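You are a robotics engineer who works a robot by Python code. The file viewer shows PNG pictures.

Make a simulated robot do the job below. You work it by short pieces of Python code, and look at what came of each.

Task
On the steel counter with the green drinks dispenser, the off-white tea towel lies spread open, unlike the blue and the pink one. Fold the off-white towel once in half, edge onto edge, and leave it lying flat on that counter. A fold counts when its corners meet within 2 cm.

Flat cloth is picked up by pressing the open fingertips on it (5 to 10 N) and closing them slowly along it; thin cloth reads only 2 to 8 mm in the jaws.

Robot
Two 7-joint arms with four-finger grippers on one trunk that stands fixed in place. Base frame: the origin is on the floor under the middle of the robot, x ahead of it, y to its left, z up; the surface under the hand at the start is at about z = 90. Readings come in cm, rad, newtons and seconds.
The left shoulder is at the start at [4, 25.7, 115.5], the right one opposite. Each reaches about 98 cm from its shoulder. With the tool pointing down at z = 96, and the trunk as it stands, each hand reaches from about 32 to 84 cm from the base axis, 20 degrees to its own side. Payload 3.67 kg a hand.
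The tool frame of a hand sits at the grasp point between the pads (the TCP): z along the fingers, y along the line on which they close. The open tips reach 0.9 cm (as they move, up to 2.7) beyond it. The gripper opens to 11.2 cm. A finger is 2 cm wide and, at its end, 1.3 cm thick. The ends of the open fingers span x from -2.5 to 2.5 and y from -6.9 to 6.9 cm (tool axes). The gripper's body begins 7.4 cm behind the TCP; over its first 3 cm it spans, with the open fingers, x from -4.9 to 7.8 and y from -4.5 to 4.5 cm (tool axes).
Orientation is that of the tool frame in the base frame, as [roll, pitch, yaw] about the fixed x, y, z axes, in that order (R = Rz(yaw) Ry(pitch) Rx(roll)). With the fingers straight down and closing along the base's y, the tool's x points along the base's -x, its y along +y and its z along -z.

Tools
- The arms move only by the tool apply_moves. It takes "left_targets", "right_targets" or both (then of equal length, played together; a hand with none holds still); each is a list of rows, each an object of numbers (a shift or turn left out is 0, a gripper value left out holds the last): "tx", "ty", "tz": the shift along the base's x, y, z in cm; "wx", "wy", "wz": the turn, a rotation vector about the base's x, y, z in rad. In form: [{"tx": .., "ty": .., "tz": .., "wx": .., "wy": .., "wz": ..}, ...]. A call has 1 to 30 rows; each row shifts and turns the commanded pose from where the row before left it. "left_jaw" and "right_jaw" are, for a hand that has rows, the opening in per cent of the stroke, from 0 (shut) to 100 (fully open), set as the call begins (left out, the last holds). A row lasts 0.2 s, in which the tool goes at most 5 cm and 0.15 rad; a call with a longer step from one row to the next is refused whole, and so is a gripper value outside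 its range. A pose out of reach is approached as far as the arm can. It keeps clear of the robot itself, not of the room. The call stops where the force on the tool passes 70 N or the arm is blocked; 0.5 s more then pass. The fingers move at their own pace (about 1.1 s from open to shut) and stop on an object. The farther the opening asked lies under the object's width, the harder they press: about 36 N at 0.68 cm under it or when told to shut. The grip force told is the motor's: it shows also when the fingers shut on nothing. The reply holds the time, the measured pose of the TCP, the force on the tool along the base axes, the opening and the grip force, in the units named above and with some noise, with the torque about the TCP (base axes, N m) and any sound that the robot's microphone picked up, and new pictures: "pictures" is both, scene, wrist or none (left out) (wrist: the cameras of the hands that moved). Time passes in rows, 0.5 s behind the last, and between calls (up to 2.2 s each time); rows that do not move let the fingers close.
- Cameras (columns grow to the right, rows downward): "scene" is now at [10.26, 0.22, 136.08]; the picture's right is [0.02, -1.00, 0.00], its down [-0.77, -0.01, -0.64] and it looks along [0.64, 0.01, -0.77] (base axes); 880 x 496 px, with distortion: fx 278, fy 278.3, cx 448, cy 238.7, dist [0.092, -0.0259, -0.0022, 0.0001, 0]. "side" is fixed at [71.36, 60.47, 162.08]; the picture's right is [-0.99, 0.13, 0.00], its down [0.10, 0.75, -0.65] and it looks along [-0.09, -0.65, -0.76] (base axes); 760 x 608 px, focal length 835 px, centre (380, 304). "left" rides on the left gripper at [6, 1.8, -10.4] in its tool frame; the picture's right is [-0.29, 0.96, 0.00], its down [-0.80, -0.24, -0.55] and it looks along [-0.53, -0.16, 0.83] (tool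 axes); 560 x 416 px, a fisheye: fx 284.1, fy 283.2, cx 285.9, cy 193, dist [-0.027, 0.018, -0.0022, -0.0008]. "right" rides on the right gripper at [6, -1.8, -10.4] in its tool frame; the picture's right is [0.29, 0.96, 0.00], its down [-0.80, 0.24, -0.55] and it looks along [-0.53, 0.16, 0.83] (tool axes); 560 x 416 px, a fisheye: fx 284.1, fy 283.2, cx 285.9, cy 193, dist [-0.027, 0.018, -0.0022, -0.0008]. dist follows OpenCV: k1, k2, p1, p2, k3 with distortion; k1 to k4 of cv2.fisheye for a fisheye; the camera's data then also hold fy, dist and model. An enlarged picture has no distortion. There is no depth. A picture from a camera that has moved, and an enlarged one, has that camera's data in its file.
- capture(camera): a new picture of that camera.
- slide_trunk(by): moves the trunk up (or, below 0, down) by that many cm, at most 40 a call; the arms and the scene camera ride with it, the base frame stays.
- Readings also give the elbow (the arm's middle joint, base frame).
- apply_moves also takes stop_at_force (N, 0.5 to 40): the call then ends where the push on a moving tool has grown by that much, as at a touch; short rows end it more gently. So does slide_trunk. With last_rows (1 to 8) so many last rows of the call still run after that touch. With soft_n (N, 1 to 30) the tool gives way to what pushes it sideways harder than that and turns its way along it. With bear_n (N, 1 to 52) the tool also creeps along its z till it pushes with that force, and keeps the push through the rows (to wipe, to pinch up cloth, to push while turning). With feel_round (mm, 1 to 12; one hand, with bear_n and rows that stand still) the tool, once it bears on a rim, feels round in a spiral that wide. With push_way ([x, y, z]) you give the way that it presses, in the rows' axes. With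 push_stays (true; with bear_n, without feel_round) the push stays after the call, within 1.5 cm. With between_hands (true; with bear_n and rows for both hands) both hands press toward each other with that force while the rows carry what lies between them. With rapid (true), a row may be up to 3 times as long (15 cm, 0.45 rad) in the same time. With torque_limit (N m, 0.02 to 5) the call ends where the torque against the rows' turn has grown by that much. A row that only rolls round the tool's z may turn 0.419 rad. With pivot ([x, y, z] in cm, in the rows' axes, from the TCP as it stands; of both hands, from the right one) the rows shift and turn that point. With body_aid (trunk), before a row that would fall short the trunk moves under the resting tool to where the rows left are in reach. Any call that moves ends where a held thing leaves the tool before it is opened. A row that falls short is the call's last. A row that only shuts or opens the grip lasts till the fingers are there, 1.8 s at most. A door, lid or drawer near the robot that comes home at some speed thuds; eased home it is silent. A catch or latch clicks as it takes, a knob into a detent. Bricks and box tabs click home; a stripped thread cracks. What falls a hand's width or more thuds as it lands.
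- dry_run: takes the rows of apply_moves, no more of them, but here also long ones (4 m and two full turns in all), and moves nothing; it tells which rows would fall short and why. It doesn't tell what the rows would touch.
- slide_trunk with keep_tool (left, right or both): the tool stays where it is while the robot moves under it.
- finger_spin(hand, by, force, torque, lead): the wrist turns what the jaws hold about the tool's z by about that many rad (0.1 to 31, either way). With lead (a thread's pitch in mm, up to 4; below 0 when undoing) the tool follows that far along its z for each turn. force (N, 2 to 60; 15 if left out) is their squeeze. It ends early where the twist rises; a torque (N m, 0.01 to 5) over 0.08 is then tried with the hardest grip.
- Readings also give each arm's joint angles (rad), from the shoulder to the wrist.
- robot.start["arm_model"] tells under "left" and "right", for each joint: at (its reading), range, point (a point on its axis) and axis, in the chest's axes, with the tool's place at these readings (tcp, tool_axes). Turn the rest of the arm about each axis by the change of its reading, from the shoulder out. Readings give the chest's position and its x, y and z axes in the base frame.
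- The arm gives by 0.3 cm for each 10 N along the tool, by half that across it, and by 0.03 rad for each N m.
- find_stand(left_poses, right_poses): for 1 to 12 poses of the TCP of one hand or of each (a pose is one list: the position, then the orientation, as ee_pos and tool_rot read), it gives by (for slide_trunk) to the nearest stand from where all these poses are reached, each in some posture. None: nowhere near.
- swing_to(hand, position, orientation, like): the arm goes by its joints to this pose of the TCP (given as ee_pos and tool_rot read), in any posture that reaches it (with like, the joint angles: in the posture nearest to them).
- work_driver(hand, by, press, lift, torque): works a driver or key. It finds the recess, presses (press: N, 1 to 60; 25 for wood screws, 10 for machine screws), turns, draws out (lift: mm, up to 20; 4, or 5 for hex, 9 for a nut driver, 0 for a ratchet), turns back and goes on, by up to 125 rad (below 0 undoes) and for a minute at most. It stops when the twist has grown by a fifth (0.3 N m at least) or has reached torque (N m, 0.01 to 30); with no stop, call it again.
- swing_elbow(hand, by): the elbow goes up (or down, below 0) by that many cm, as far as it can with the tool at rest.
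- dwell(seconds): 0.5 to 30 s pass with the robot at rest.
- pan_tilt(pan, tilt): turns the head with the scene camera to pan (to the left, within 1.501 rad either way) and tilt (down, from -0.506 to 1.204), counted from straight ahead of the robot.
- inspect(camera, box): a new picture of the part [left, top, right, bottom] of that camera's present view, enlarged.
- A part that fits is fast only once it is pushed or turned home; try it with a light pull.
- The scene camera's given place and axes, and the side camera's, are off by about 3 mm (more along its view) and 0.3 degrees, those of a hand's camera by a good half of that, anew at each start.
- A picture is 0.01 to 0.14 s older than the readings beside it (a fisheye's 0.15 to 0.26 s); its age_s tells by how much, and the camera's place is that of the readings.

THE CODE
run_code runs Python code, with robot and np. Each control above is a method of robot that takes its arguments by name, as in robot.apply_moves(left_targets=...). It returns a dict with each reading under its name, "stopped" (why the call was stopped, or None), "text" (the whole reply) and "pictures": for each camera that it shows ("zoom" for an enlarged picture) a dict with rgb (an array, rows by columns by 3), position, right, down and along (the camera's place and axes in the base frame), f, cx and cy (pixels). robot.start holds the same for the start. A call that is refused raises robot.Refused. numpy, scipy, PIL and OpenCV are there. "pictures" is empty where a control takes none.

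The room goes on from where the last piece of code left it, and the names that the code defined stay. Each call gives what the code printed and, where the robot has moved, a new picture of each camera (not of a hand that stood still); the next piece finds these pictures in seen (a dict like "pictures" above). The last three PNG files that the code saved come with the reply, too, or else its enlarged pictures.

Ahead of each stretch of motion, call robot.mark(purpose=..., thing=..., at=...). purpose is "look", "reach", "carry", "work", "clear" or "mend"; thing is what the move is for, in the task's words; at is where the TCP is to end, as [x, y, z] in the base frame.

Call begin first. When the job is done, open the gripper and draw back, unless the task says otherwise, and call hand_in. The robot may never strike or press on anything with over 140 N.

Request:
begin()

```text
The code runs in /workdir/runs/start0.
time_s: 0.0
left_ee_pos: [45.1, 23.4, 113.01]
left_tool_rot: [-3.14, 0.001, -3.14]
left_force: [0.6, 0.3, 0.0]
left_wrist_torque: [-0.01, 0.01, -0.01]
left_gripper_width: 11.17
left_finger_force: 0.1
left_joint angles: [-0.344, 2.313, 0.681, 2.033, 2.279, -1.442, 0.798]
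left_elbow: [14.73, 50.17, 138.23]
right_ee_pos: [49.59, -11.12, 115.45]
right_tool_rot: [-3.141, -0.001, -3.141]
right_force: [0.1, 0.2, 0.5]
right_wrist_torque: [0.01, 0.02, -0.02]
right_gripper_width: 11.22
right_finger_force: 0.1
right_joint angles: [1.689, 0.623, -1.162, 1.782, -1.363, 2.011, -1.916]
right_elbow: [33.82, -43.55, 120.5]
trunk travel left (down, up): [-27.5, 23.9]
chest position: [0.45, 0.21, 115.44]
chest axes: [[1.0, 0.0, -0.0042], [0.0, 1.0, -0.0005], [0.0042, 0.0005, 1.0]]
head pan, tilt: [0.019, 0.874]
at 0 s; pictures: scene, right, left, side
```

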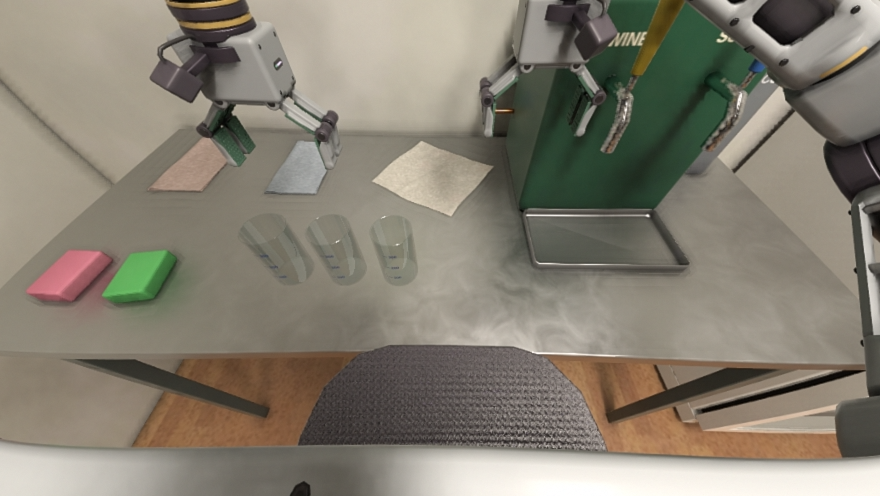

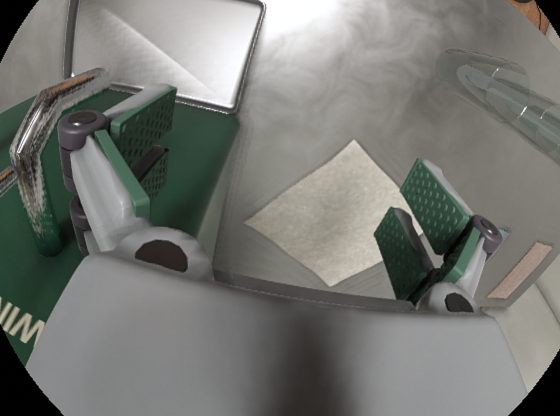

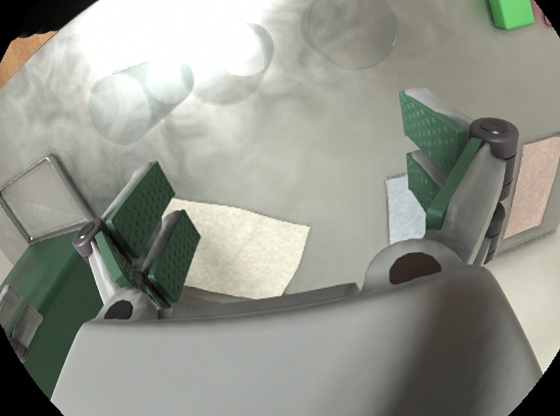

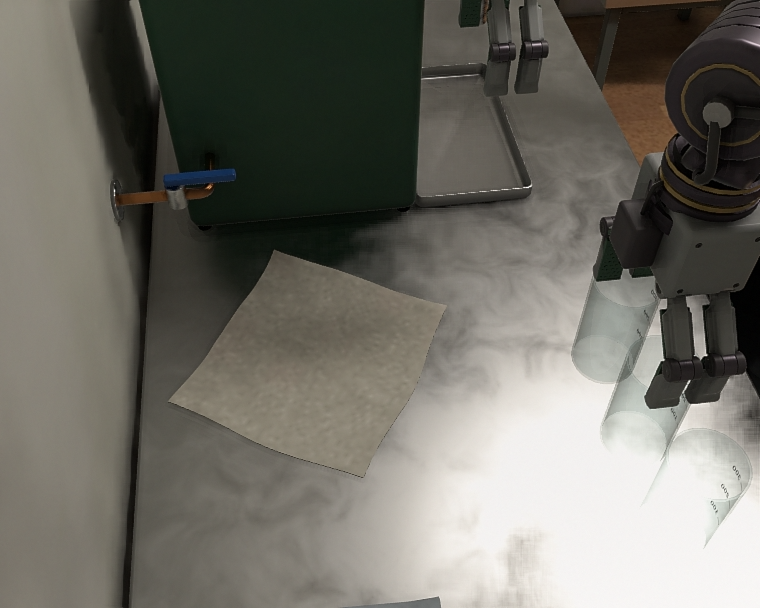

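```python
import json
print(robot.start.keys())
for k,p in robot.start['pictures'].items():
    print(k,{a:(b if a!='rgb' else b.shape) for a,b in p.items()})
print(robot.start['arm_model'])
z1=robot.inspect(camera='scene',box=[350,120,520,235])
z2=robot.inspect(camera='side',box=[140,220,480,500])
for z in (z1,z2):
    print({a:(b if a!='rgb' else b.shape) for a,b in z['pictures']['zoom'].items()})
```

```text
dict_keys(['stopped', 'text', 'time_s', 'left_ee_pos', 'left_tool_rot', 'left_force', 'left_wrist_torque', 'left_gripper_width', 'left_finger_force', 'left_joint angles', 'left_elbow', 'right_ee_pos', 'right_tool_rot', 'right_force', 'right_wrist_torque', 'right_gripper_width', 'right_finger_force', 'right_joint angles', 'right_elbow', 'trunk travel left (down, up)', 'chest position', 'chest axes', 'head pan, tilt', 'pictures', 'arm_model'])
scene {'position': array([ 10.26,   0.22, 136.08]), 'right': array([ 1.890e-02, -9.998e-01,  4.000e-04]), 'down': array([-0.7692, -0.0148, -0.6388]), 'along': array([ 0.6387,  0.0118, -0.7693]), 'f': 278.0, 'cx': 448.0, 'cy': 238.7, 'fy': 278.3, 'dist': array([ 0.092 , -0.0259, -0.0022,  0.0001,  0.    ]), 'model': 'radial', 'age_s': 0.02, 'rgb': (496, 880, 3)}
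right {'position': array([ 43.51, -12.96, 126.08]), 'right': array([-2.885e-01,  9.575e-01,  6.000e-04]), 'down': array([0.7971, 0.24  , 0.5541]), 'along': array([ 0.5304,  0.1603, -0.8325]), 'f': 284.1, 'cx': 285.9, 'cy': 193.0, 'fy': 283.2, 'dist': array([-0.027 ,  0.018 , -0.0022, -0.0008]), 'model': 'fisheye', 'age_s': 0.185, 'rgb': (416, 560, 3)}
left {'position': array([ 39.27,  25.19, 123.4 ]), 'right': array([0.2885, 0.9574, 0.    ]), 'down': array([ 0.7966, -0.24  ,  0.5548]), 'along': array([ 0.5313, -0.1601, -0.832 ]), 'f': 284.1, 'cx': 285.9, 'cy': 193.0, 'fy': 283.2, 'dist': array([-0.027 ,  0.018 , -0.0022, -0.0008]), 'model': 'fisheye', 'age_s': 0.25, 'rgb': (416, 560, 3)}
side {'position': array([ 71.36,  60.47, 162.08]), 'right': array([-0.9911,  0.1333,  0.    ]), 'down': array([ 0.1009,  0.7505, -0.6532]), 'along': array([-0.087 , -0.6473, -0.7572]), 'f': 835.2, 'cx': 380.0, 'cy': 304.0, 'age_s': 0.076, 'rgb': (608, 760, 3)}
{'left': {'at': [-0.34313, 2.31169, 0.68068, 2.03278, 2.27888, -1.44182, 0.79779], 'range': [[-1.15192, 2.96706], [-0.40143, 2.56563], [-2.56563, 2.56563], [0.03491, 2.51327], [-2.86234, 2.86234], [-2.00713, 2.00713], [-3.00197, 3.00197]], 'point': [[3.52, 18.05, 0.12], [3.52, 25.6, 0.12], [5.88, 33.37, 6.84], [14.27, 50.15, 23.09], [25.08, 42.6, 23.61], [43.94, 23.34, 20.26], [43.99, 23.35, 14.76]], 'axis': [[0.0, -1.0, -0.0005], [0.9431, 0.0002, -0.3324], [-0.2244, -0.7376, -0.6369], [0.4028, 0.5249, -0.7498], [-0.6943, 0.709, 0.1233], [-0.715, -0.6991, -0.0062], [-0.0081, -0.0006, 1.0]], 'slides': [False, False, False, False, False, False, False], 'tcp': [44.12, 23.36, -1.89], 'tool_axes': [[-1.0, -0.0012, -0.0081], [-0.0012, 1.0, 0.0006], [0.0081, 0.0006, -1.0]]}, 'right': {'at': [1.68965, 0.62378, -1.16291, 1.78198, -1.3624, 2.01097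, -1.91707], 'range': [[-1.15192, 2.96706], [-0.40143, 2.56563], [-2.56563, 2.56563], [0.03491, 2.51327], [-2.86234, 2.86234], [-2.00713, 2.00713], [-3.00197, 3.00197]], 'point': [[3.52, -18.16, 0.1], [3.52, -25.71, 0.09], [12.01, -31.87, 1.14], [33.39, -43.83, 5.07], [40.15, -34.3, 11.18], [48.41, -11.18, 22.83], [48.45, -11.18, 17.33]], 'axis': [[0.0, -1.0, -0.0005], [0.1227, 0.0005, -0.9924], [0.8056, -0.5841, 0.0993], [-0.3426, -0.3223, 0.8825], [0.3038, 0.8508, 0.4287], [-0.9407, 0.3393, -0.0068], [0.0074, 0.0004, -1.0]], 'slides': [False, False, False, False, False, False, False], 'tcp': [48.57, -11.17, 0.68], 'tool_axes': [[-1.0, 0.0, -0.0074], [0.0, 1.0, 0.0004], [0.0074, 0.0004, -1.0]]}}
{'position': array([ 10.26,   0.22, 136.08]), 'right': array([ 1.890e-02, -9.998e-01,  4.000e-04]), 'down': array([-0.7692, -0.0148, -0.6388]), 'along': array([ 0.6387,  0.0118, -0.7693]), 'f': 1224.6, 'cx': 495.9, 'cy': 513.0, 'age_s': 0.02, 'rgb': (497, 880, 3)}
{'position': array([ 71.36,  60.47, 162.08]), 'right': array([-0.9911,  0.1333,  0.    ]), 'down': array([ 0.1009,  0.7505, -0.6532]), 'along': array([-0.087 , -0.6473, -0.7572]), 'f': 1813.6, 'cx': 532.0, 'cy': 182.4, 'age_s': 0.076, 'rgb': (608, 760, 3)}
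at 0 s; pictures: 002_zoom.png, 003_zoom.png
```

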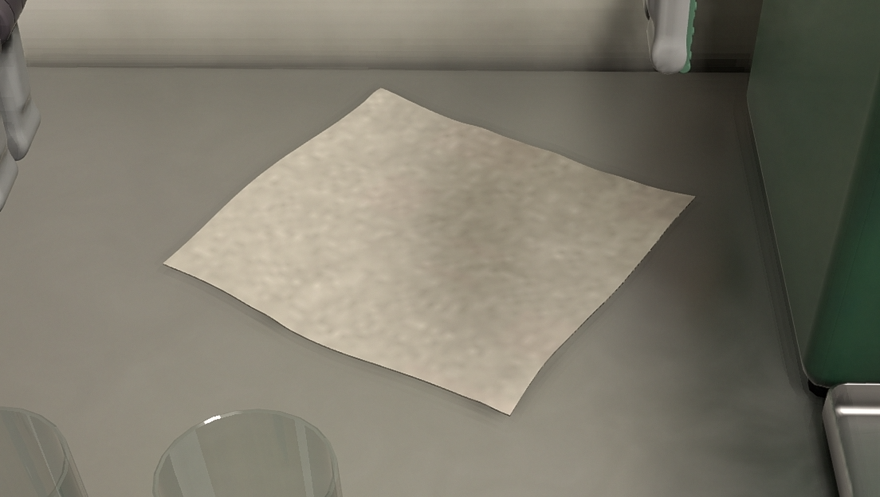

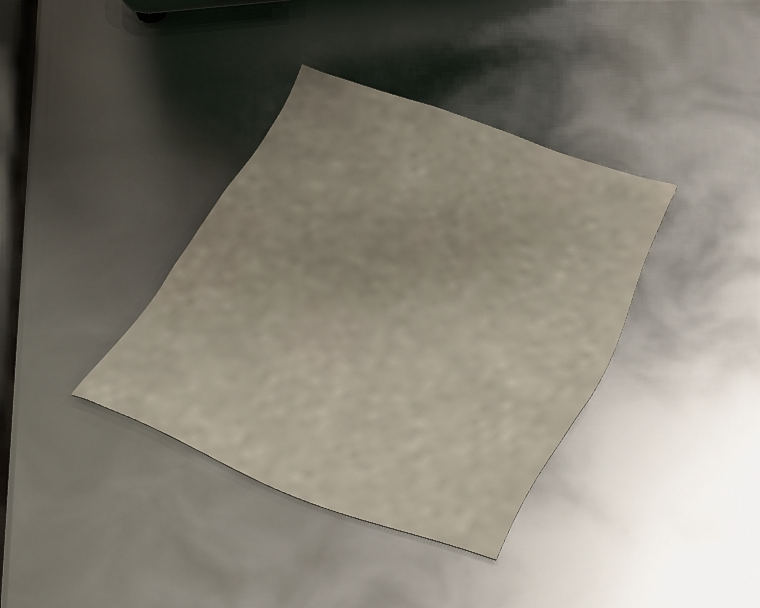

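```python
import cv2
from PIL import Image
np.set_printoptions(precision=2,suppress=True)
def ray(p,u,v):
    m=p.get('model')
    if m=='radial':
        K=np.array([[p['f'],0,p['cx']],[0,p['fy'],p['cy']],[0,0,1.]])
        x,y=cv2.undistortPointsIter(np.array([[[u,v]]],float),K,np.array(p['dist'],float),None,None,(3,100,1e-9))[0,0]
    elif m=='fisheye':
        K=np.array([[p['f'],0,p['cx']],[0,p['fy'],p['cy']],[0,0,1.]])
        x,y=cv2.fisheye.undistortPoints(np.array([[[u,v]]],float),K,np.array(p['dist'],float))[0,0]
    else:
        x=(u-p['cx'])/p['f'];y=(v-p['cy'])/p['f']
    d=x*np.array(p['right'])+y*np.array(p['down'])+np.array(p['along'])
    return np.array(p['position'],float),d/np.linalg.norm(d)
def onz(p,u,v,z):
    o,d=ray(p,u,v);return o+d*(z-o[2])/d[2]
def tri(*obs):
    A=np.zeros((3,3));b=np.zeros(3);rs=[]
    for p,u,v in obs:
        o,d=ray(p,u,v);M=np.eye(3)-np.outer(d,d);A+=M;b+=M@o;rs.append((o,M))
    X=np.linalg.solve(A,b)
    return X,[round(float(np.linalg.norm(M@(X-o))),2) for o,M in rs]
def proj(p,X):
    d=np.array(X,float)-p['position'];c=np.array([d@p['right'],d@p['down'],d@p['along']])
    m=p.get('model')
    if m is None: return np.array([p['cx']+p['f']*c[0]/c[2],p['cy']+p['f']*c[1]/c[2]])
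    K=np.array([[p['f'],0,p['cx']],[0,p['fy'],p['cy']],[0,0,1.]])
    if m=='radial': return cv2.projectPoints(c[None],np.zeros(3),np.zeros(3),K,np.array(p['dist'],float))[0][0,0]
    return cv2.fisheye.projectPoints(c[None,None],np.zeros(3),np.zeros(3),K,np.array(p['dist'],float))[0][0,0]
S=z1['pictures']['zoom'];D=z2['pictures']['zoom']
cs={'far':((380,88),(72,395)),'right':((695,196),(303,65)),'near':((510,415),(677,185)),'left':((163,264),(496,560))}
C={}
for k,(a,b) in cs.items():
    X,e=tri((S,*a),(D,*b));C[k]=X;print(k,X,e,onz(S,*a,90),onz(D,*b,90))
ks=list(C)
for i in range(4):
    d=C[ks[(i+1)%4]]-C[ks[i]];print(ks[i],ks[(i+1)%4],np.linalg.norm(d),np.degrees(np.arctan2(d[1],d[0])))
P=robot.start['pictures']
for nm,uv in {'disp front-left foot':(404,208),'disp back-left foot':(205,228),'wall1':(140,400),'wall2':(152,250),'tray':(530,195),'glass1 base':(605,355),'glass2 base':(635,430),'blue':(438,598)}.items():
    print(nm,onz(P['side'],*uv,90))
for nm,uv in {'g1':(400,268),'g2':(346,268),'g3':(293,268),'dispcorner':(522,210),'back':(430,136)}.items():
    print(nm,onz(P['scene'],*uv,90))
z3=robot.inspect(camera='scene',box=[440,0,660,230])
z4=robot.inspect(camera='side',box=[80,90,330,290])
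```

```text
far [86.46  9.47 90.08] [0.2, 0.2] [86.31  9.61 90.  ] [86.59  9.19 90.  ]
right [ 74.48 -11.09  90.1 ] [0.15, 0.15] [ 74.43 -10.99  90.  ] [ 74.55 -11.39  90.  ]
near [55.47  0.18 89.91] [0.19, 0.19] [55.2   0.31 90.  ] [55.57  0.04 90.  ]
left [67.5  20.79 89.92] [0.21, 0.21] [67.18 20.87 90.  ] [67.62 20.63 90.  ]
far right 23.79959931218115 -120.22095253947495
right near 22.099570648401443 149.33532206098062
near left 23.858153827691613 59.73157135571772
left far 22.080133612116267 -30.817010277393546
disp front-left foot [ 57.93 -16.64  90.  ]
disp back-left foot [ 82.88 -16.34  90.  ]
wall1 [89.49  8.56 90.  ]
wall2 [ 89.21 -13.35  90.  ]
tray [ 41.52 -16.9   90.  ]
glass1 base [39.91  9.33 90.  ]
glass2 base [39.83 18.91 90.  ]
blue [62.58 33.17 90.  ]
g1 [40.82 10.26 90.  ]
g2 [40.66 20.76 90.  ]
g3 [40.53 30.78 90.  ]
dispcorner [ 57.54 -16.2   90.  ]
back [88.98  7.18 90.  ]
at 0 s; pictures: 004_zoom.png, 005_zoom.png
```

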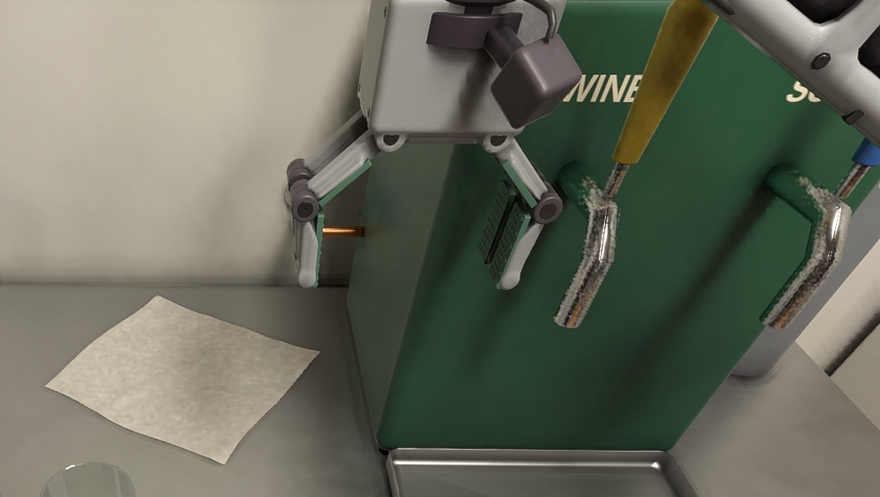

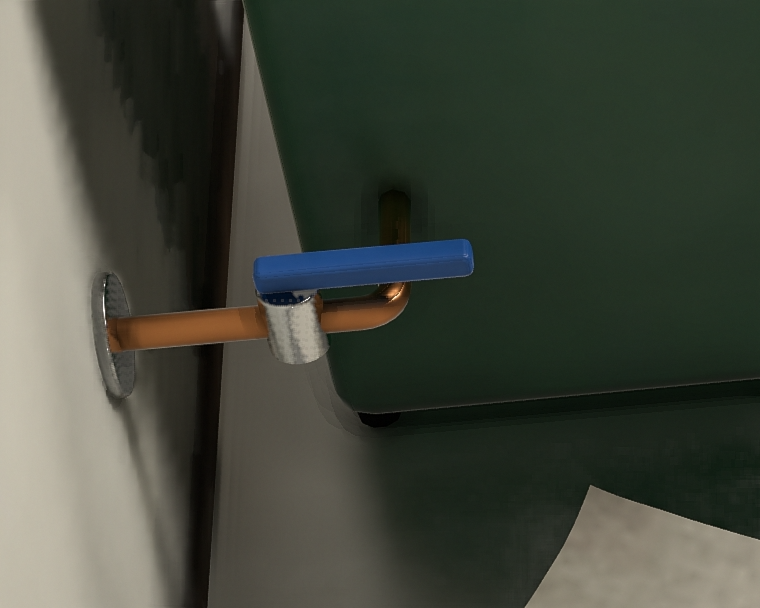

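```python
A=z3['pictures']['zoom'];B=z4['pictures']['zoom']
print('pipe into dispenser',tri((A,362,231),(B,394,198)))
for z in (98,100,102,104):
    print(z,'lever tip',onz(B,470,255,z),'valve',onz(B,290,320,z),'flange',onz(B,115,335,z))
print('spout tip',tri((P['scene'],607,150),(P['right'],103,75)))
print('tap base',tri((P['scene'],610,84),(P['right'],48,245)))
z5=robot.inspect(camera='scene',box=[130,115,350,215])
z6=robot.inspect(camera='scene',box=[220,190,440,300])
z7=robot.inspect(camera='side',box=[150,370,260,460])
```

```text
pipe into dispenser (array([ 80.37, -14.83, 102.08]), [0.25, 0.25])
98 lever tip [ 78.18 -16.52  98.  ] valve [ 84.96 -13.67  98.  ] flange [ 91.41 -13.7   98.  ]
100 lever tip [ 77.97 -14.11 100.  ] valve [ 84.54 -11.36 100.  ] flange [ 90.79 -11.38 100.  ]
102 lever tip [ 77.76 -11.71 102.  ] valve [ 84.11  -9.04 102.  ] flange [ 90.16  -9.07 102.  ]
104 lever tip [ 77.55  -9.31 104.  ] valve [ 83.69  -6.73 104.  ] flange [ 89.54  -6.75 104.  ]
spout tip (array([ 47.87, -22.56, 111.75]), [0.01, 0.01])
tap base (array([ 56.16, -23.26, 117.59]), [0.3, 0.3])
at 0 s; pictures: 006_zoom.png, 007_zoom.png, 008_zoom.png
```

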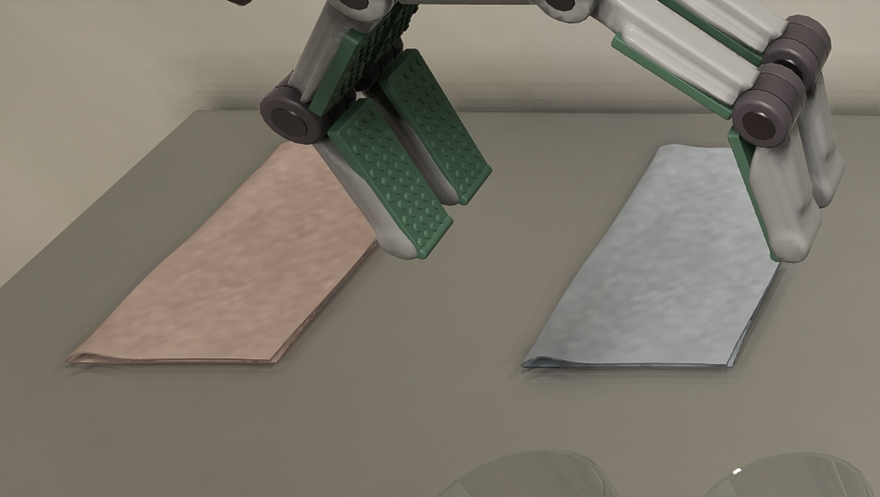

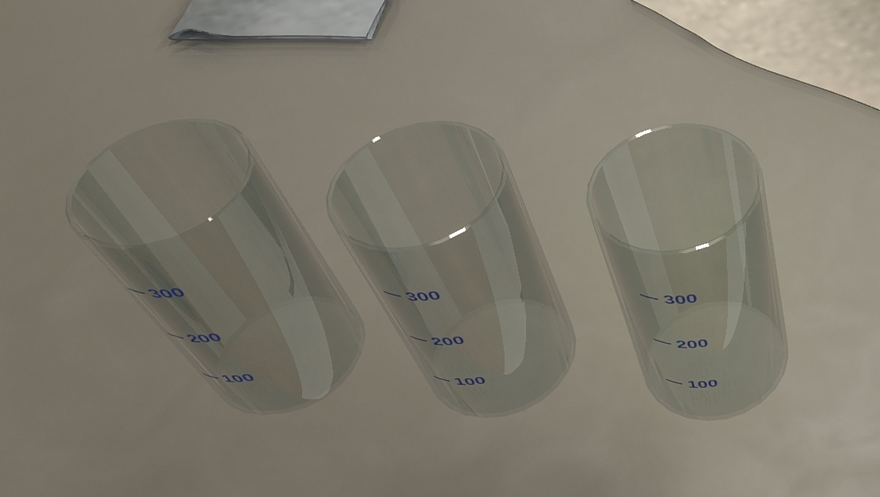

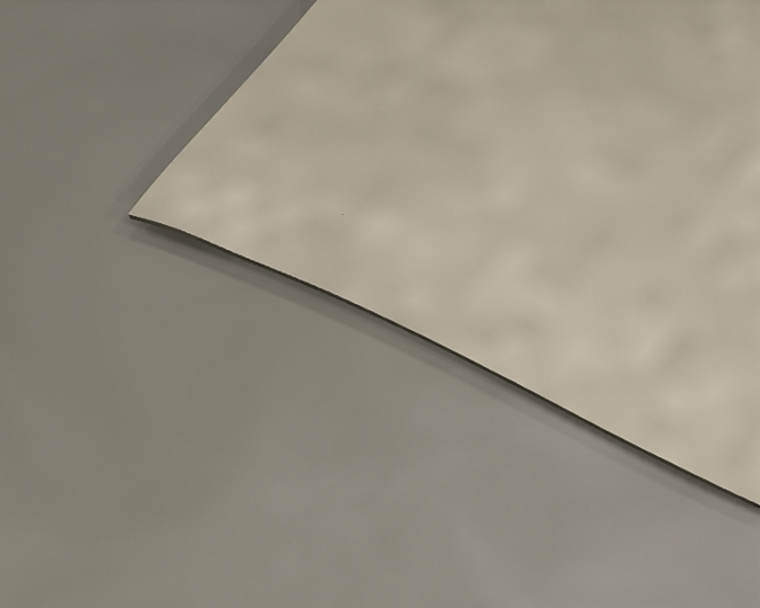

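```python
def ortho(p,x0,x1,y0,y1,z=90.05,s=20):
    # image: up = +x, left = +y
    xs=np.arange(x1,x0,-1/s);ys=np.arange(y1,y0,-1/s)
    X,Y=np.meshgrid(xs,ys,indexing='ij');d=np.stack([X,Y,np.full_like(X,z)],-1)-p['position']
    c=np.stack([d@p['right'],d@p['down'],d@p['along']],-1)
    m=p.get('model')
    if m is None:
        u=p['cx']+p['f']*c[...,0]/c[...,2];v=p['cy']+p['f']*c[...,1]/c[...,2]
    else:
        K=np.array([[p['f'],0,p['cx']],[0,p['fy'],p['cy']],[0,0,1.]])
        if m=='radial': uv=cv2.projectPoints(c.reshape(-1,3),np.zeros(3),np.zeros(3),K,np.array(p['dist'],float))[0]
        else: uv=cv2.fisheye.projectPoints(c.reshape(-1,1,3),np.zeros(3),np.zeros(3),K,np.array(p['dist'],float))[0]
        uv=uv.reshape(X.shape+(2,));u,v=uv[...,0],uv[...,1]
    return cv2.remap(np.ascontiguousarray(p['rgb']),u.astype(np.float32),v.astype(np.float32),cv2.INTER_CUBIC)
a=ortho(S,52,90,-14,24);b=ortho(D,52,90,-14,24)
Image.fromarray(np.hstack([a,b])).save('ortho.png')
z8=robot.inspect(camera='scene',box=[255,175,315,205])
Image.fromarray(z8['pictures']['zoom']['rgb']).save('crease.png')
from scipy.spatial.transform import Rotation as Rot
def Rtool(ydeg,lean=0.0):
    # closing axis (tool y) along heading ydeg; lean>0: the wrist leans toward +y heading
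    a=np.radians(ydeg);y=np.array([np.cos(a),np.sin(a),0]);z=np.array([0,0,-1.]);x=np.cross(y,z)
    R=np.stack([x,y,z],1)
    ax=np.cross([0,0,1.],y)
    return Rot.from_rotvec(ax*np.radians(lean)).as_matrix()@R
def pose(p,R): return list(map(float,p))+list(map(float,Rot.from_matrix(R).as_euler('xyz')))
def row(p0,R0,p1,R1):
    w=Rot.from_matrix(R1@R0.T).as_rotvec();d=np.array(p1)-np.array(p0)
    return dict(tx=float(d[0]),ty=float(d[1]),tz=float(d[2]),wx=float(w[0]),wy=float(w[1]),wz=float(w[2]))
st=robot.start
pl=np.array(st['left_ee_pos']);Rl=Rot.from_euler('xyz',st['left_tool_rot']).as_matrix()
for nm,p,R in [('A start',[76.3,14,92.7],Rtool(59.7)),('A end',[66,-3.5,93.5],Rtool(59.7,-15)),('B end',[76,13.5,93.5],Rtool(59.7,15)),('D start',[79,0,92.7],Rtool(149))]:
    r=robot.dry_run(left_targets=[row(pl,Rl,p,R)]);print(nm,r['text'])
print(r.keys())
```

```text
A start left hand would fall short: row 1 (row 1: joint 1, 2 at its end (1 is at the shoulder); short by 14.5 cm and 0.209 rad; another posture of the arm reaches the last pose; with body_aid the robot looks for a place from which the rows are in reach)
A end left hand would fall short: row 1 (row 1: joint 1, 2 at its end (1 is at the shoulder); short by 20.7 cm and 0.314 rad; another posture of the arm reaches the last pose; with body_aid the robot looks for a place from which the rows are in reach)
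B end left hand would fall short: row 1 (row 1: joint 1, 2 at its end (1 is at the shoulder); short by 13.4 cm and 0.192 rad; another posture of the arm reaches the last pose; with body_aid the robot looks for a place from which the rows are in reach)
D start left hand would fall short: row 1 (row 1: joint 1, 2 at its end (1 is at the shoulder); short by 25.2 cm and 0.559 rad; no clear posture reaches the last pose from here; it does with the tool turned by [-0.262, -0.454, 0.0] rad about the base axes; with body_aid the robot looks for a place from which the rows are in reach)
dict_keys(['stopped', 'text', 'left hand would fall short', 'pictures'])
at 0 s; pictures: scene, side, ortho.png, crease.png
```

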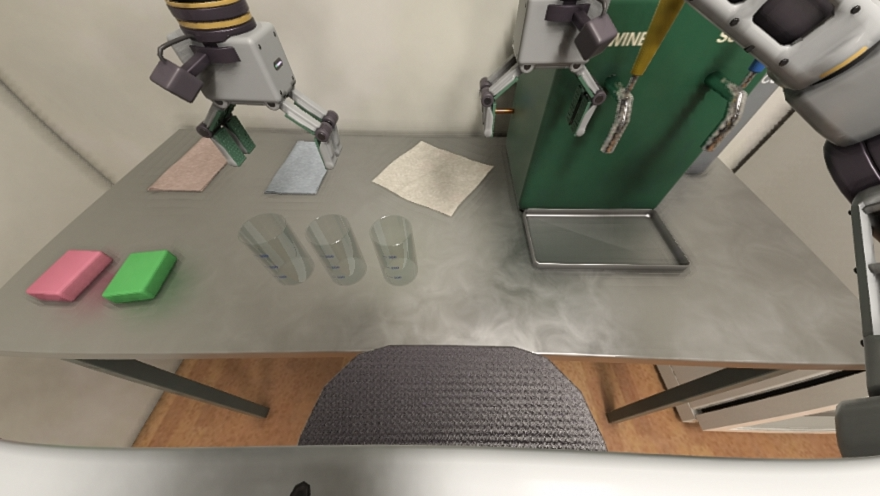

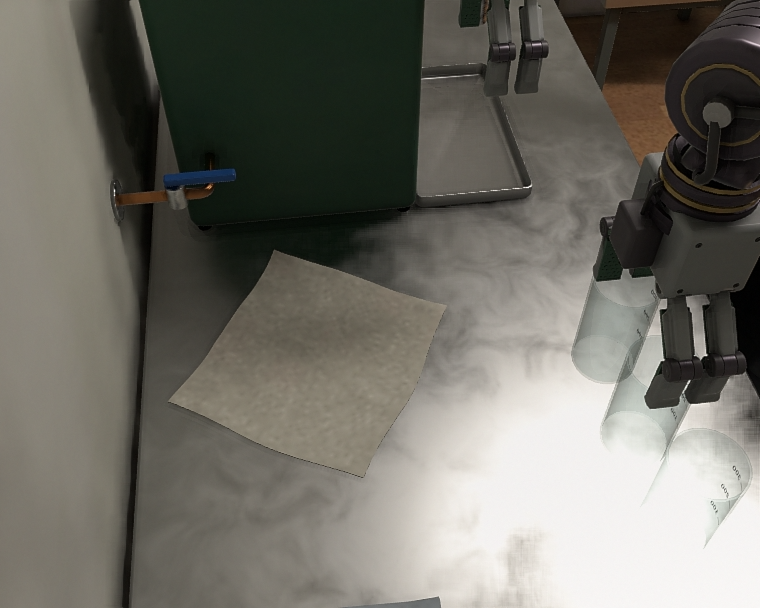

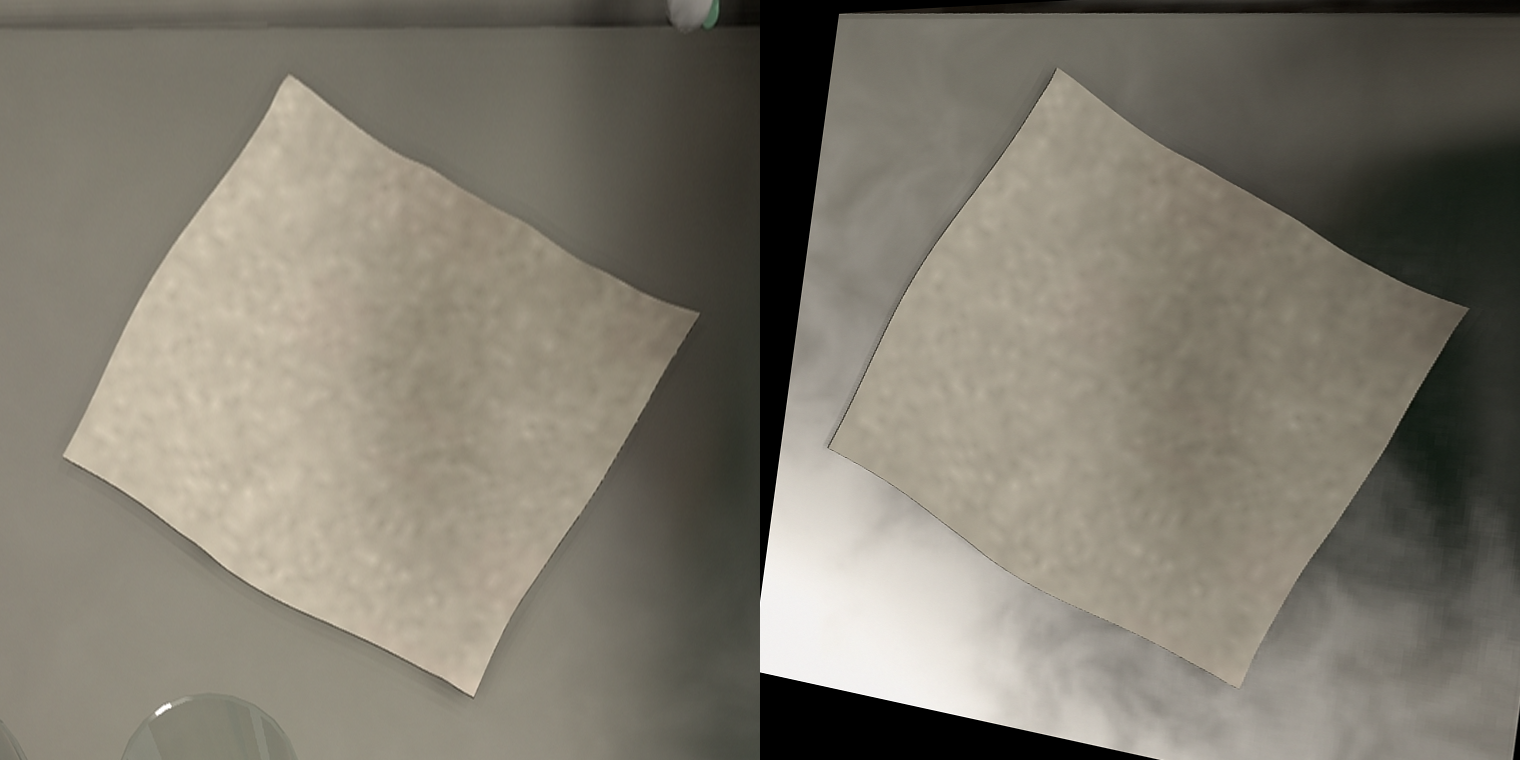

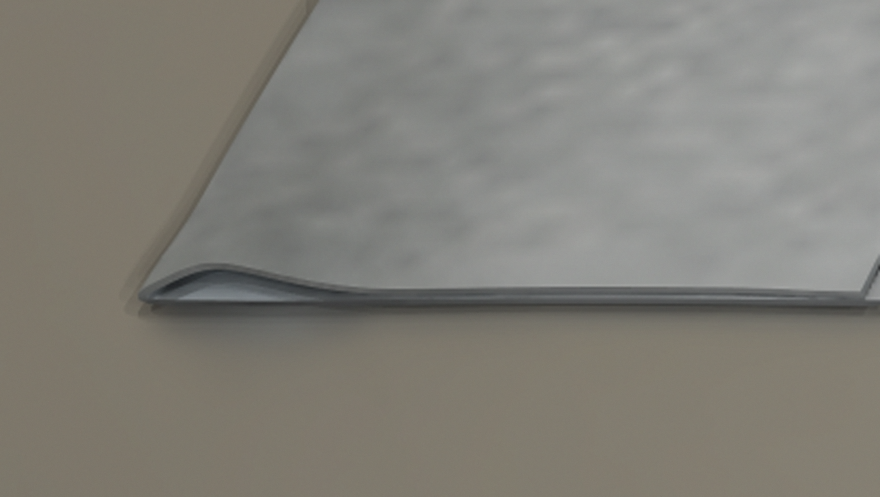

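```python
def ony(p,u,v,y):
    o,d=ray(p,u,v);return o+d*(y-o[1])/d[1]
def onx(p,u,v,x):
    o,d=ray(p,u,v);return o+d*(x-o[0])/d[0]
for uv in [(610,195),(626,160),(695,5),(570,322),(600,260)]:
    print('tap',uv,ony(A,*uv,-22.9))
for uv in [(385,445),(405,330),(455,150)]:
    print('disp edge',uv,onx(A,*uv,57.3))
G=z6['pictures']['zoom']
for uv0,uv1 in [((716,360),(676,188)),((500,357),(416,185)),((288,355),(158,183))]:
    b=onz(G,*uv0,90.3);print('glass',b,onx(G,*uv1,b[0]))
print('rim', onz(G,587,190,101),onz(G,764,185,101))
print('counter left',onz(P['scene'],183,130,90),onz(P['scene'],2,288,90))
cp=np.array(st['chest position']);cA=np.array(st['chest axes']).T
def fk(hand,q,cp=cp,cA=cA):
    m=st['arm_model'][hand];T=np.eye(4);pts=[]
    for i in range(7):
        p=np.array(m['point'][i]);a=np.array(m['axis'][i]);a=a/np.linalg.norm(a)
        pts.append(T[:3,:3]@p+T[:3,3])
        R=Rot.from_rotvec(a*(q[i]-m['at'][i])).as_matrix();Ti=np.eye(4);Ti[:3,:3]=R;Ti[:3,3]=p-R@p;T=T@Ti
    tcp=T[:3,:3]@np.array(m['tcp'])+T[:3,3];R=T[:3,:3]@np.array(m['tool_axes']).T
    return cp+cA@tcp,cA@R,np.array([cp+cA@p for p in pts])
for h in ('left','right'):
    p,R,pts=fk(h,st[h+'_joint angles']);print(h,p,st[h+'_ee_pos'],pts[3],st[h+'_elbow']);print(pts)
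from scipy.optimize import least_squares
def ik(hand,p,R,q0,elbow=None,w=0.02):
    rg=np.array(st['arm_model'][hand]['range'])
    def f(q):
        a,B,pts=fk(hand,q)
        e=[a-p,20*Rot.from_matrix(B@R.T).as_rotvec(),w*(q-q0)]
        if elbow is not None: e.append(0.01*(pts[3]-elbow))
        return np.concatenate(e)
    s=least_squares(f,np.clip(q0,rg[:,0]+.03,rg[:,1]-.03),bounds=(rg[:,0]+.02,rg[:,1]-.02))
    return s.x,np.linalg.norm(s.fun[:6])
pr=np.array(st['right_ee_pos']);Rr=Rot.from_euler('xyz',st['right_tool_rot']).as_matrix()
for nm,p0,p1,lean in [('mid',[63.5,9.3,92.7],[78,0.6,93.5],17),('corner',[59.5,2.4,92.7],[73.8,-6,93.5],22)]:
    r=robot.dry_run(right_targets=[row(pr,Rr,p0,Rtool(149.5)),row(p0,Rtool(149.5),p1,Rtool(149.5,lean))]);print(nm,r['text'])
import shutil;print(shutil.which('gcc'),shutil.which('cc'))
```

```text
tap (610, 195) [ 50.28 -22.9  118.91]
tap (626, 160) [ 50.31 -22.9  120.88]
tap (695, 5) [ 50.56 -22.9  128.02]
tap (570, 322) [ 48.09 -22.9  111.52]
tap (600, 260) [ 48.13 -22.9  115.91]
disp edge (385, 445) [ 57.3  -16.    91.07]
disp edge (405, 330) [ 57.3  -14.95 104.59]
disp edge (455, 150) [ 57.3  -15.11 118.77]
glass [39.76  9.94 90.3 ] [ 39.76   9.91 102.39]
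glass [39.73 20.02 90.3 ] [ 39.73  19.97 102.38]
glass [39.65 29.92 90.3 ] [ 39.65  29.97 102.36]
rim [ 40.8   13.85 101.  ] [ 41.21   6.8  101.  ]
counter left [87.76 78.57 90.  ] [35.45 79.04 90.  ]
left [ 44.55  23.54 113.32] [45.1, 23.4, 113.01] [ 14.85  50.34 138.47] [14.73, 50.17, 138.23]
[[  3.97  18.26 115.54]
 [  3.97  25.81 115.53]
 [  6.37  33.57 122.25]
 [ 14.85  50.34 138.47]
 [ 25.65  42.78 138.93]
 [ 44.48  23.51 135.47]
 [ 44.5   23.52 129.97]]
right [ 49.02 -10.93 115.93] [49.59, -11.12, 115.45] [ 33.88 -43.59 120.38] [33.82, -43.55, 120.5]
[[  3.97 -17.95 115.53]
 [  3.97 -25.5  115.53]
 [ 12.47 -31.65 116.54]
 [ 33.88 -43.59 120.38]
 [ 40.66 -34.06 126.46]
 [ 48.95 -10.93 138.08]
 [ 48.96 -10.93 132.58]]
mid right hand would fall short: row 1, 2 (row 1: joint 7 at its end (1 is at the shoulder); short by 3.7 cm and 0.105 rad; another posture of the arm reaches the last pose; with body_aid the robot looks for a place from which the rows are in reach)
corner right hand would fall short: row 1, 2 (row 1: joint 7 at its end (1 is at the shoulder); short by 1.3 cm and 0.052 rad; another posture of the arm reaches the last pose; with body_aid the robot looks for a place from which the rows are in reach)
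None None
at 0 s; pictures: scene, side
```

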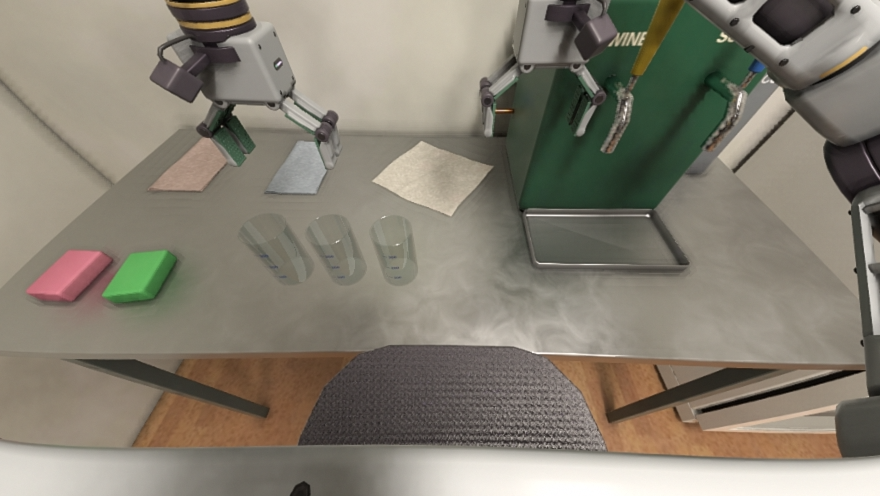

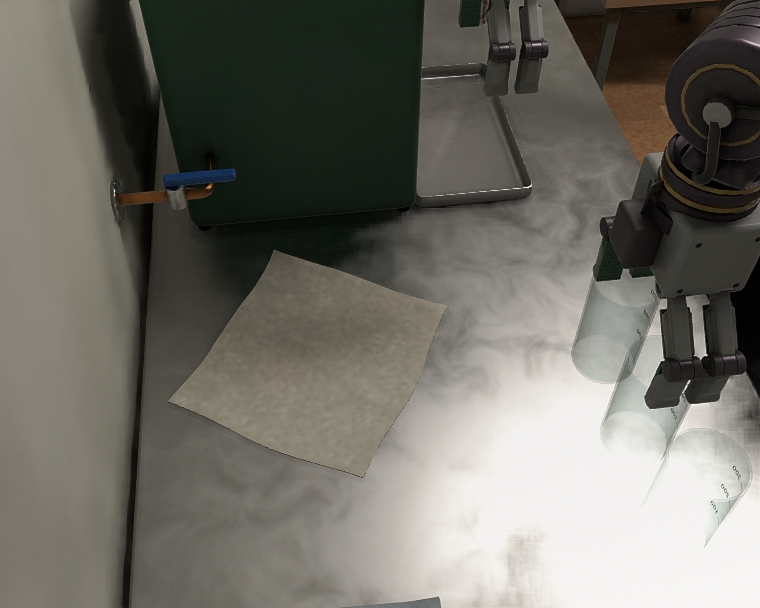

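```python
import time
from PIL import ImageDraw
def sim(n=13,Lg=1.5,diag='uni',shear=1.0,cols=None,Lx=23.8,Ly=22.1,lean=15,H=8.5,mu=0.8,g0=0,g1=2,end_off=0,snap=False,T=4.0):
    hx=Lx/(n-1);hy=Ly/(n-1)
    I,J=np.meshgrid(range(n),range(n),indexing='ij');X=np.stack([I*hx,J*hy-Ly/2,0*I],-1).reshape(-1,3).astype(float)
    id=lambda i,j:i*n+j
    tr=[]
    for i in range(n-1):
        for j in range(n-1):
            a,b,c,d=id(i,j),id(i+1,j),id(i+1,j+1),id(i,j+1)
            tr+= [(a,b,c),(a,c,d)] if (diag=='uni' or (i+j)%2==0) else [(a,b,d),(b,c,d)]
    ed={}
    for t in tr:
        for k in range(3): ed.setdefault(tuple(sorted((t[k],t[(k+1)%3]))),[]).append(t[(k+2)%3])
    E=np.array(list(ed));L0=np.linalg.norm(X[E[:,0]]-X[E[:,1]],axis=1)
    m=np.zeros(n*n)
    for t in tr: m[list(t)]+=hx*hy/6
    ke=np.where(L0>max(hx,hy)*1.1,shear,1.0)*3e5*hx*hy
    Q=np.zeros((n*n,n*n))
    def cot(a,b): return a@b/np.linalg.norm(np.cross(a,b))
    for (a,b),o in ed.items():
        if len(o)==2:
            c,d=o;e0=X[b]-X[a];c01=cot(e0,X[c]-X[a]);c02=cot(e0,X[d]-X[a]);c03=cot(-e0,X[c]-X[b]);c04=cot(-e0,X[d]-X[b])
            K=np.array([c03+c04,c01+c02,-c01-c03,-c02-c04]);ii=[a,b,c,d];Q[np.ix_(ii,ii)]+=np.outer(K,K)/(hx*hy)
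    Q*=981*Lg**3
    import scipy.sparse as sp
    Dm=sp.csr_matrix((np.r_[np.ones(len(E)),-np.ones(len(E))],(np.r_[np.arange(len(E)),np.arange(len(E))],np.r_[E[:,0],E[:,1]])),shape=(len(E),n*n));Dt=Dm.T.tocsr()
    if cols is None: cols=[j for j in range(n) if abs(j*hy-Ly/2)<=2.5]
    pin=np.array([id(i,j) for i in range(g0,g1+1) for j in cols]);X0=X.copy();xc=(g0+g1)/2*hx;half=(g1-g0)/2*hx
    s=X0[pin,0]-xc;V=0*X;dt=4e-4;snaps=[]
    xs=xc;xe=Lx-g1*hx+end_off
    t1=0.6;t2=t1+T;t3=t2+0.3;t4=t3+0.8
    for k in range(int(t4/dt)):
        t=k*dt
        d=Dm@X;l=np.sqrt((d*d).sum(1));dv=((Dm@V)*d).sum(1)/l
        F=-(Dt@(d*((ke*(l-L0+dv*1.5e-4))/l)[:,None]))-Q@X
        V+=dt*(F/m[:,None]-4*V);V[:,2]-=981*dt
        pen=np.maximum(0,-(X[:,2]/dt+V[:,2]));V[:,2]+=pen
        vt=np.hypot(V[:,0],V[:,1])+1e-9;V[:,:2]*=np.maximum(0,1-mu*pen/vt)[:,None]
        if t<t3:
            a=min(t/t1,1)*1.5;loc=np.stack([s*np.cos(a),X0[pin,1],(half-abs(s))*np.sin(a)],1)
            u=np.clip((t-t1)/T,0,1);ph=np.pi*u
            c=np.array([xs+(xe-xs)*(1-np.cos(ph))/2,0,H*np.sin(ph)+0.5*u]);b=np.radians(lean)*u
            tg=c+np.stack([loc[:,0]*np.cos(b)+loc[:,2]*np.sin(b),loc[:,1],-loc[:,0]*np.sin(b)+loc[:,2]*np.cos(b)],1)
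            V[pin]=(tg-X[pin])/dt
        X+=V*dt
        if k in [int(x/dt) for x in (t1,t1+.3*T,t1+.5*T,t1+.75*T,t2,t4-0.01)]: snaps.append(X.copy())
    Xg=X.reshape(n,n,3)
    return Xg[0,0]-Xg[-1,0],Xg[0,-1]-Xg[-1,-1],Xg[-1,n//2]-X0.reshape(n,n,3)[-1,n//2],snaps,tr
def draw(snaps,tr):
    im=Image.new('RGB',(260*len(snaps),220),'white');dr=ImageDraw.Draw(im)
    r=np.array([0.85,0.53,0]);up=np.array([-0.26,0.42,0.87]);dp=np.cross(up,r)
    for k,X in enumerate(snaps):
        for t in sorted(tr,key=lambda t:X[list(t),2].mean()-0.02*t[0]/len(X)*20):
            p=X[list(t)];nn=np.cross(p[1]-p[0],p[2]-p[0]);f=nn@dp<0
            dr.polygon([(260*k+50+7*(q@r),120-7*(q@up)) for q in p],fill=(230,220,190) if f else (140,170,230),outline=(90,90,90))
    return np.array(im)
ims=[];t0=time.time()
for kw in [dict(Lg=1.0),dict(Lg=1.6),dict(Lg=1.0,n=9),dict(Lg=1.3,shear=0.02)]:
    a,b,c,sn,tr=sim(**kw);print(kw,a,b,c,round(time.time()-t0));ims.append(draw(sn,tr))
Image.fromarray(np.vstack(ims)).save('sim.png')
```

```text
{'Lg': 1.0} [-0.29  2.08  0.  ] [-5.4  -9.86  0.  ] [-1.68 -0.19  0.  ] 2
{'Lg': 1.6} [3.91 1.72 0.  ] [-6.43 -9.95  0.  ] [-1.74 -0.08  0.  ] 3
{'Lg': 1.0, 'n': 9} [-5.02  1.3   0.  ] [-0.7  -7.44  0.  ] [-3.17 -0.31  0.  ] 4
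{'Lg': 1.3, 'shear': 0.02} [-0.19  2.6   0.  ] [ -6.44 -10.44   0.  ] [-1.48  0.1   0.  ] 6
at 0 s; pictures: sim.png
```

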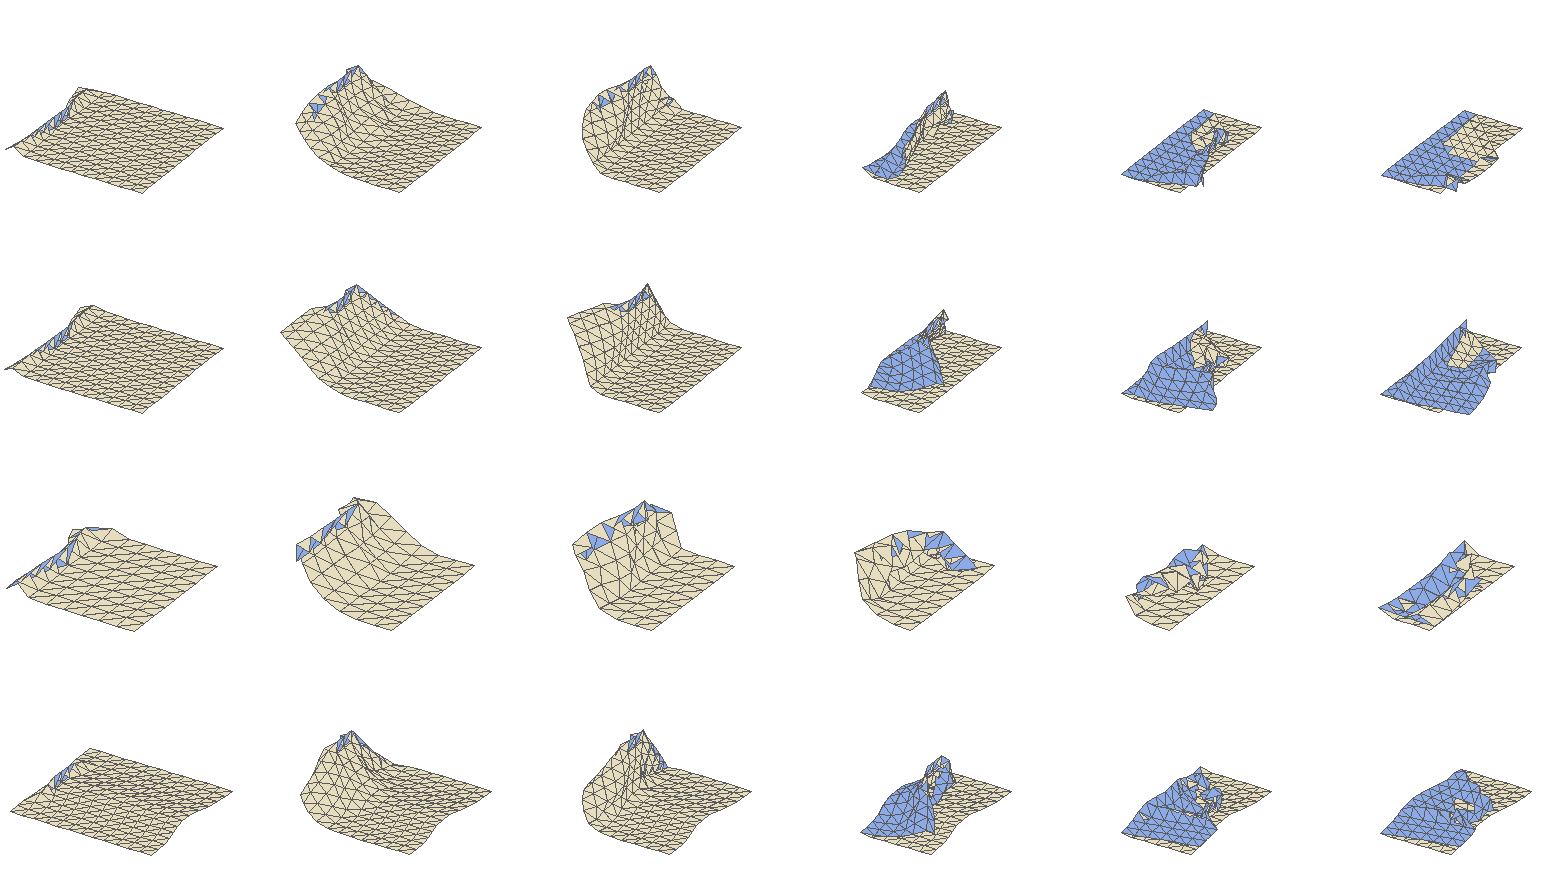

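```python
ims=[]
for kw in [dict(Lg=1.0,lean=-20),dict(Lg=1.6,lean=-20),dict(Lg=1.0,lean=10),dict(Lg=1.3,shear=0.02,lean=-20),dict(Lg=1.0,n=9,lean=-20),dict(Lg=1.6,n=9,lean=-20)]:
    n=kw.get('n',13);cols=[1,2,n-3,n-2] if n==13 else [1,n-2]
    a,b,c,sn,tr=sim(cols=cols,Lx=22.1,Ly=23.8,H=7,**kw);print(kw,a,b,c);ims.append(draw(sn,tr))
Image.fromarray(np.vstack(ims)).save('sim2.png')
for Lg in (1.0,1.6,2.5,3.5):
  for dg in ('uni','alt'):
    for g1 in (1,2):
        a,b,c,sn,tr=sim(Lg=Lg,diag=dg,g1=2,n=13 if g1==2 else 9,lean=45,H=9,cols=[5,6,7] if g1==2 else [3,4,5]);print('single',Lg,dg,g1,a,b,c)
```

```text
{'Lg': 1.0, 'lean': -20} [-4.24  0.03  0.  ] [ -4.4 -10.1   0. ] [-1.51 -0.26  0.  ]
{'Lg': 1.6, 'lean': -20} [-3.66  0.    0.  ] [-7.42 -7.63 -0.  ] [-1.56 -0.34  0.  ]
{'Lg': 1.0, 'lean': 10} [-0.01 -0.06  0.  ] [-4.3  -7.34  0.  ] [-1.5  -0.27  0.  ]
{'Lg': 1.3, 'shear': 0.02, 'lean': -20} [-1.87 -0.12  0.  ] [-1.83  0.03  0.  ] [-0.29  0.03  0.  ]
{'Lg': 1.0, 'n': 9, 'lean': -20} [-2.62 -2.75  0.  ] [-4.84 -3.7  -0.  ] [-0.93 -0.33  0.  ]
{'Lg': 1.6, 'n': 9, 'lean': -20} [-4.82  0.35  0.  ] [-3.76 -1.33 -0.  ] [-1.5  -0.42  0.  ]
single 1.0 uni 1 [1.55 6.64 0.  ] [-4.38 -6.92 -0.  ] [-3.46 -0.01  0.  ]
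single 1.0 uni 2 [ 2.53  3.39 -0.  ] [-4.98 -7.71  0.  ] [-1.84 -0.06  0.  ]
single 1.0 alt 1 [-1.61  8.39  0.  ] [-1.61 -8.39  0.  ] [-3.72 -0.    0.  ]
single 1.0 alt 2 [-7.74  7.93  0.  ] [-7.74 -7.93  0.  ] [-2.06  0.    0.  ]
single 1.6 uni 1 [3.18 4.32 0.  ] [-2.01 -6.11  0.34] [-3.4  -0.08  0.  ]
single 1.6 uni 2 [2.03 1.08 0.  ] [ 0.27 -7.04  0.  ] [-1.79 -0.08  0.  ]
single 1.6 alt 1 [-2.18  0.   -0.  ] [-2.18 -0.   -0.  ] [-3.46 -0.    0.  ]
single 1.6 alt 2 [-3.38  7.9  -0.  ] [-3.38 -7.9   0.  ] [-1.8  0.   0. ]
single 2.5 uni 1 [-1.79  0.05  0.  ] [-2.    0.05  0.  ] [-3.39 -0.11  0.  ]
single 2.5 uni 2 [-0.   -0.04  0.  ] [ 3.35 -0.66  0.  ] [-3.85 -0.    0.  ]
single 2.5 alt 1 [-0.   -0.01  0.  ] [-0.    0.01  0.  ] [-5.75 -0.    0.  ]
single 2.5 alt 2 [-0.02 -0.03  0.  ] [-0.02  0.03  0.  ] [-3.65 -0.    0.  ]
single 3.5 uni 1 [-1.57 -0.05  0.  ] [-1.68 -0.03  0.  ] [-3.32 -0.19  0.  ]
single 3.5 uni 2 [ 3.88 -0.35  0.  ] [ 4.01 -0.38  0.  ] [-1.92 -0.16  0.  ]
single 3.5 alt 1 [0.01 0.   0.  ] [ 0.01 -0.   -0.  ] [-3.52 -0.    0.  ]
single 3.5 alt 2 [ 3.99 -0.01  0.  ] [3.99 0.01 0.  ] [-1.89  0.    0.  ]
at 0 s; pictures: sim2.png
```

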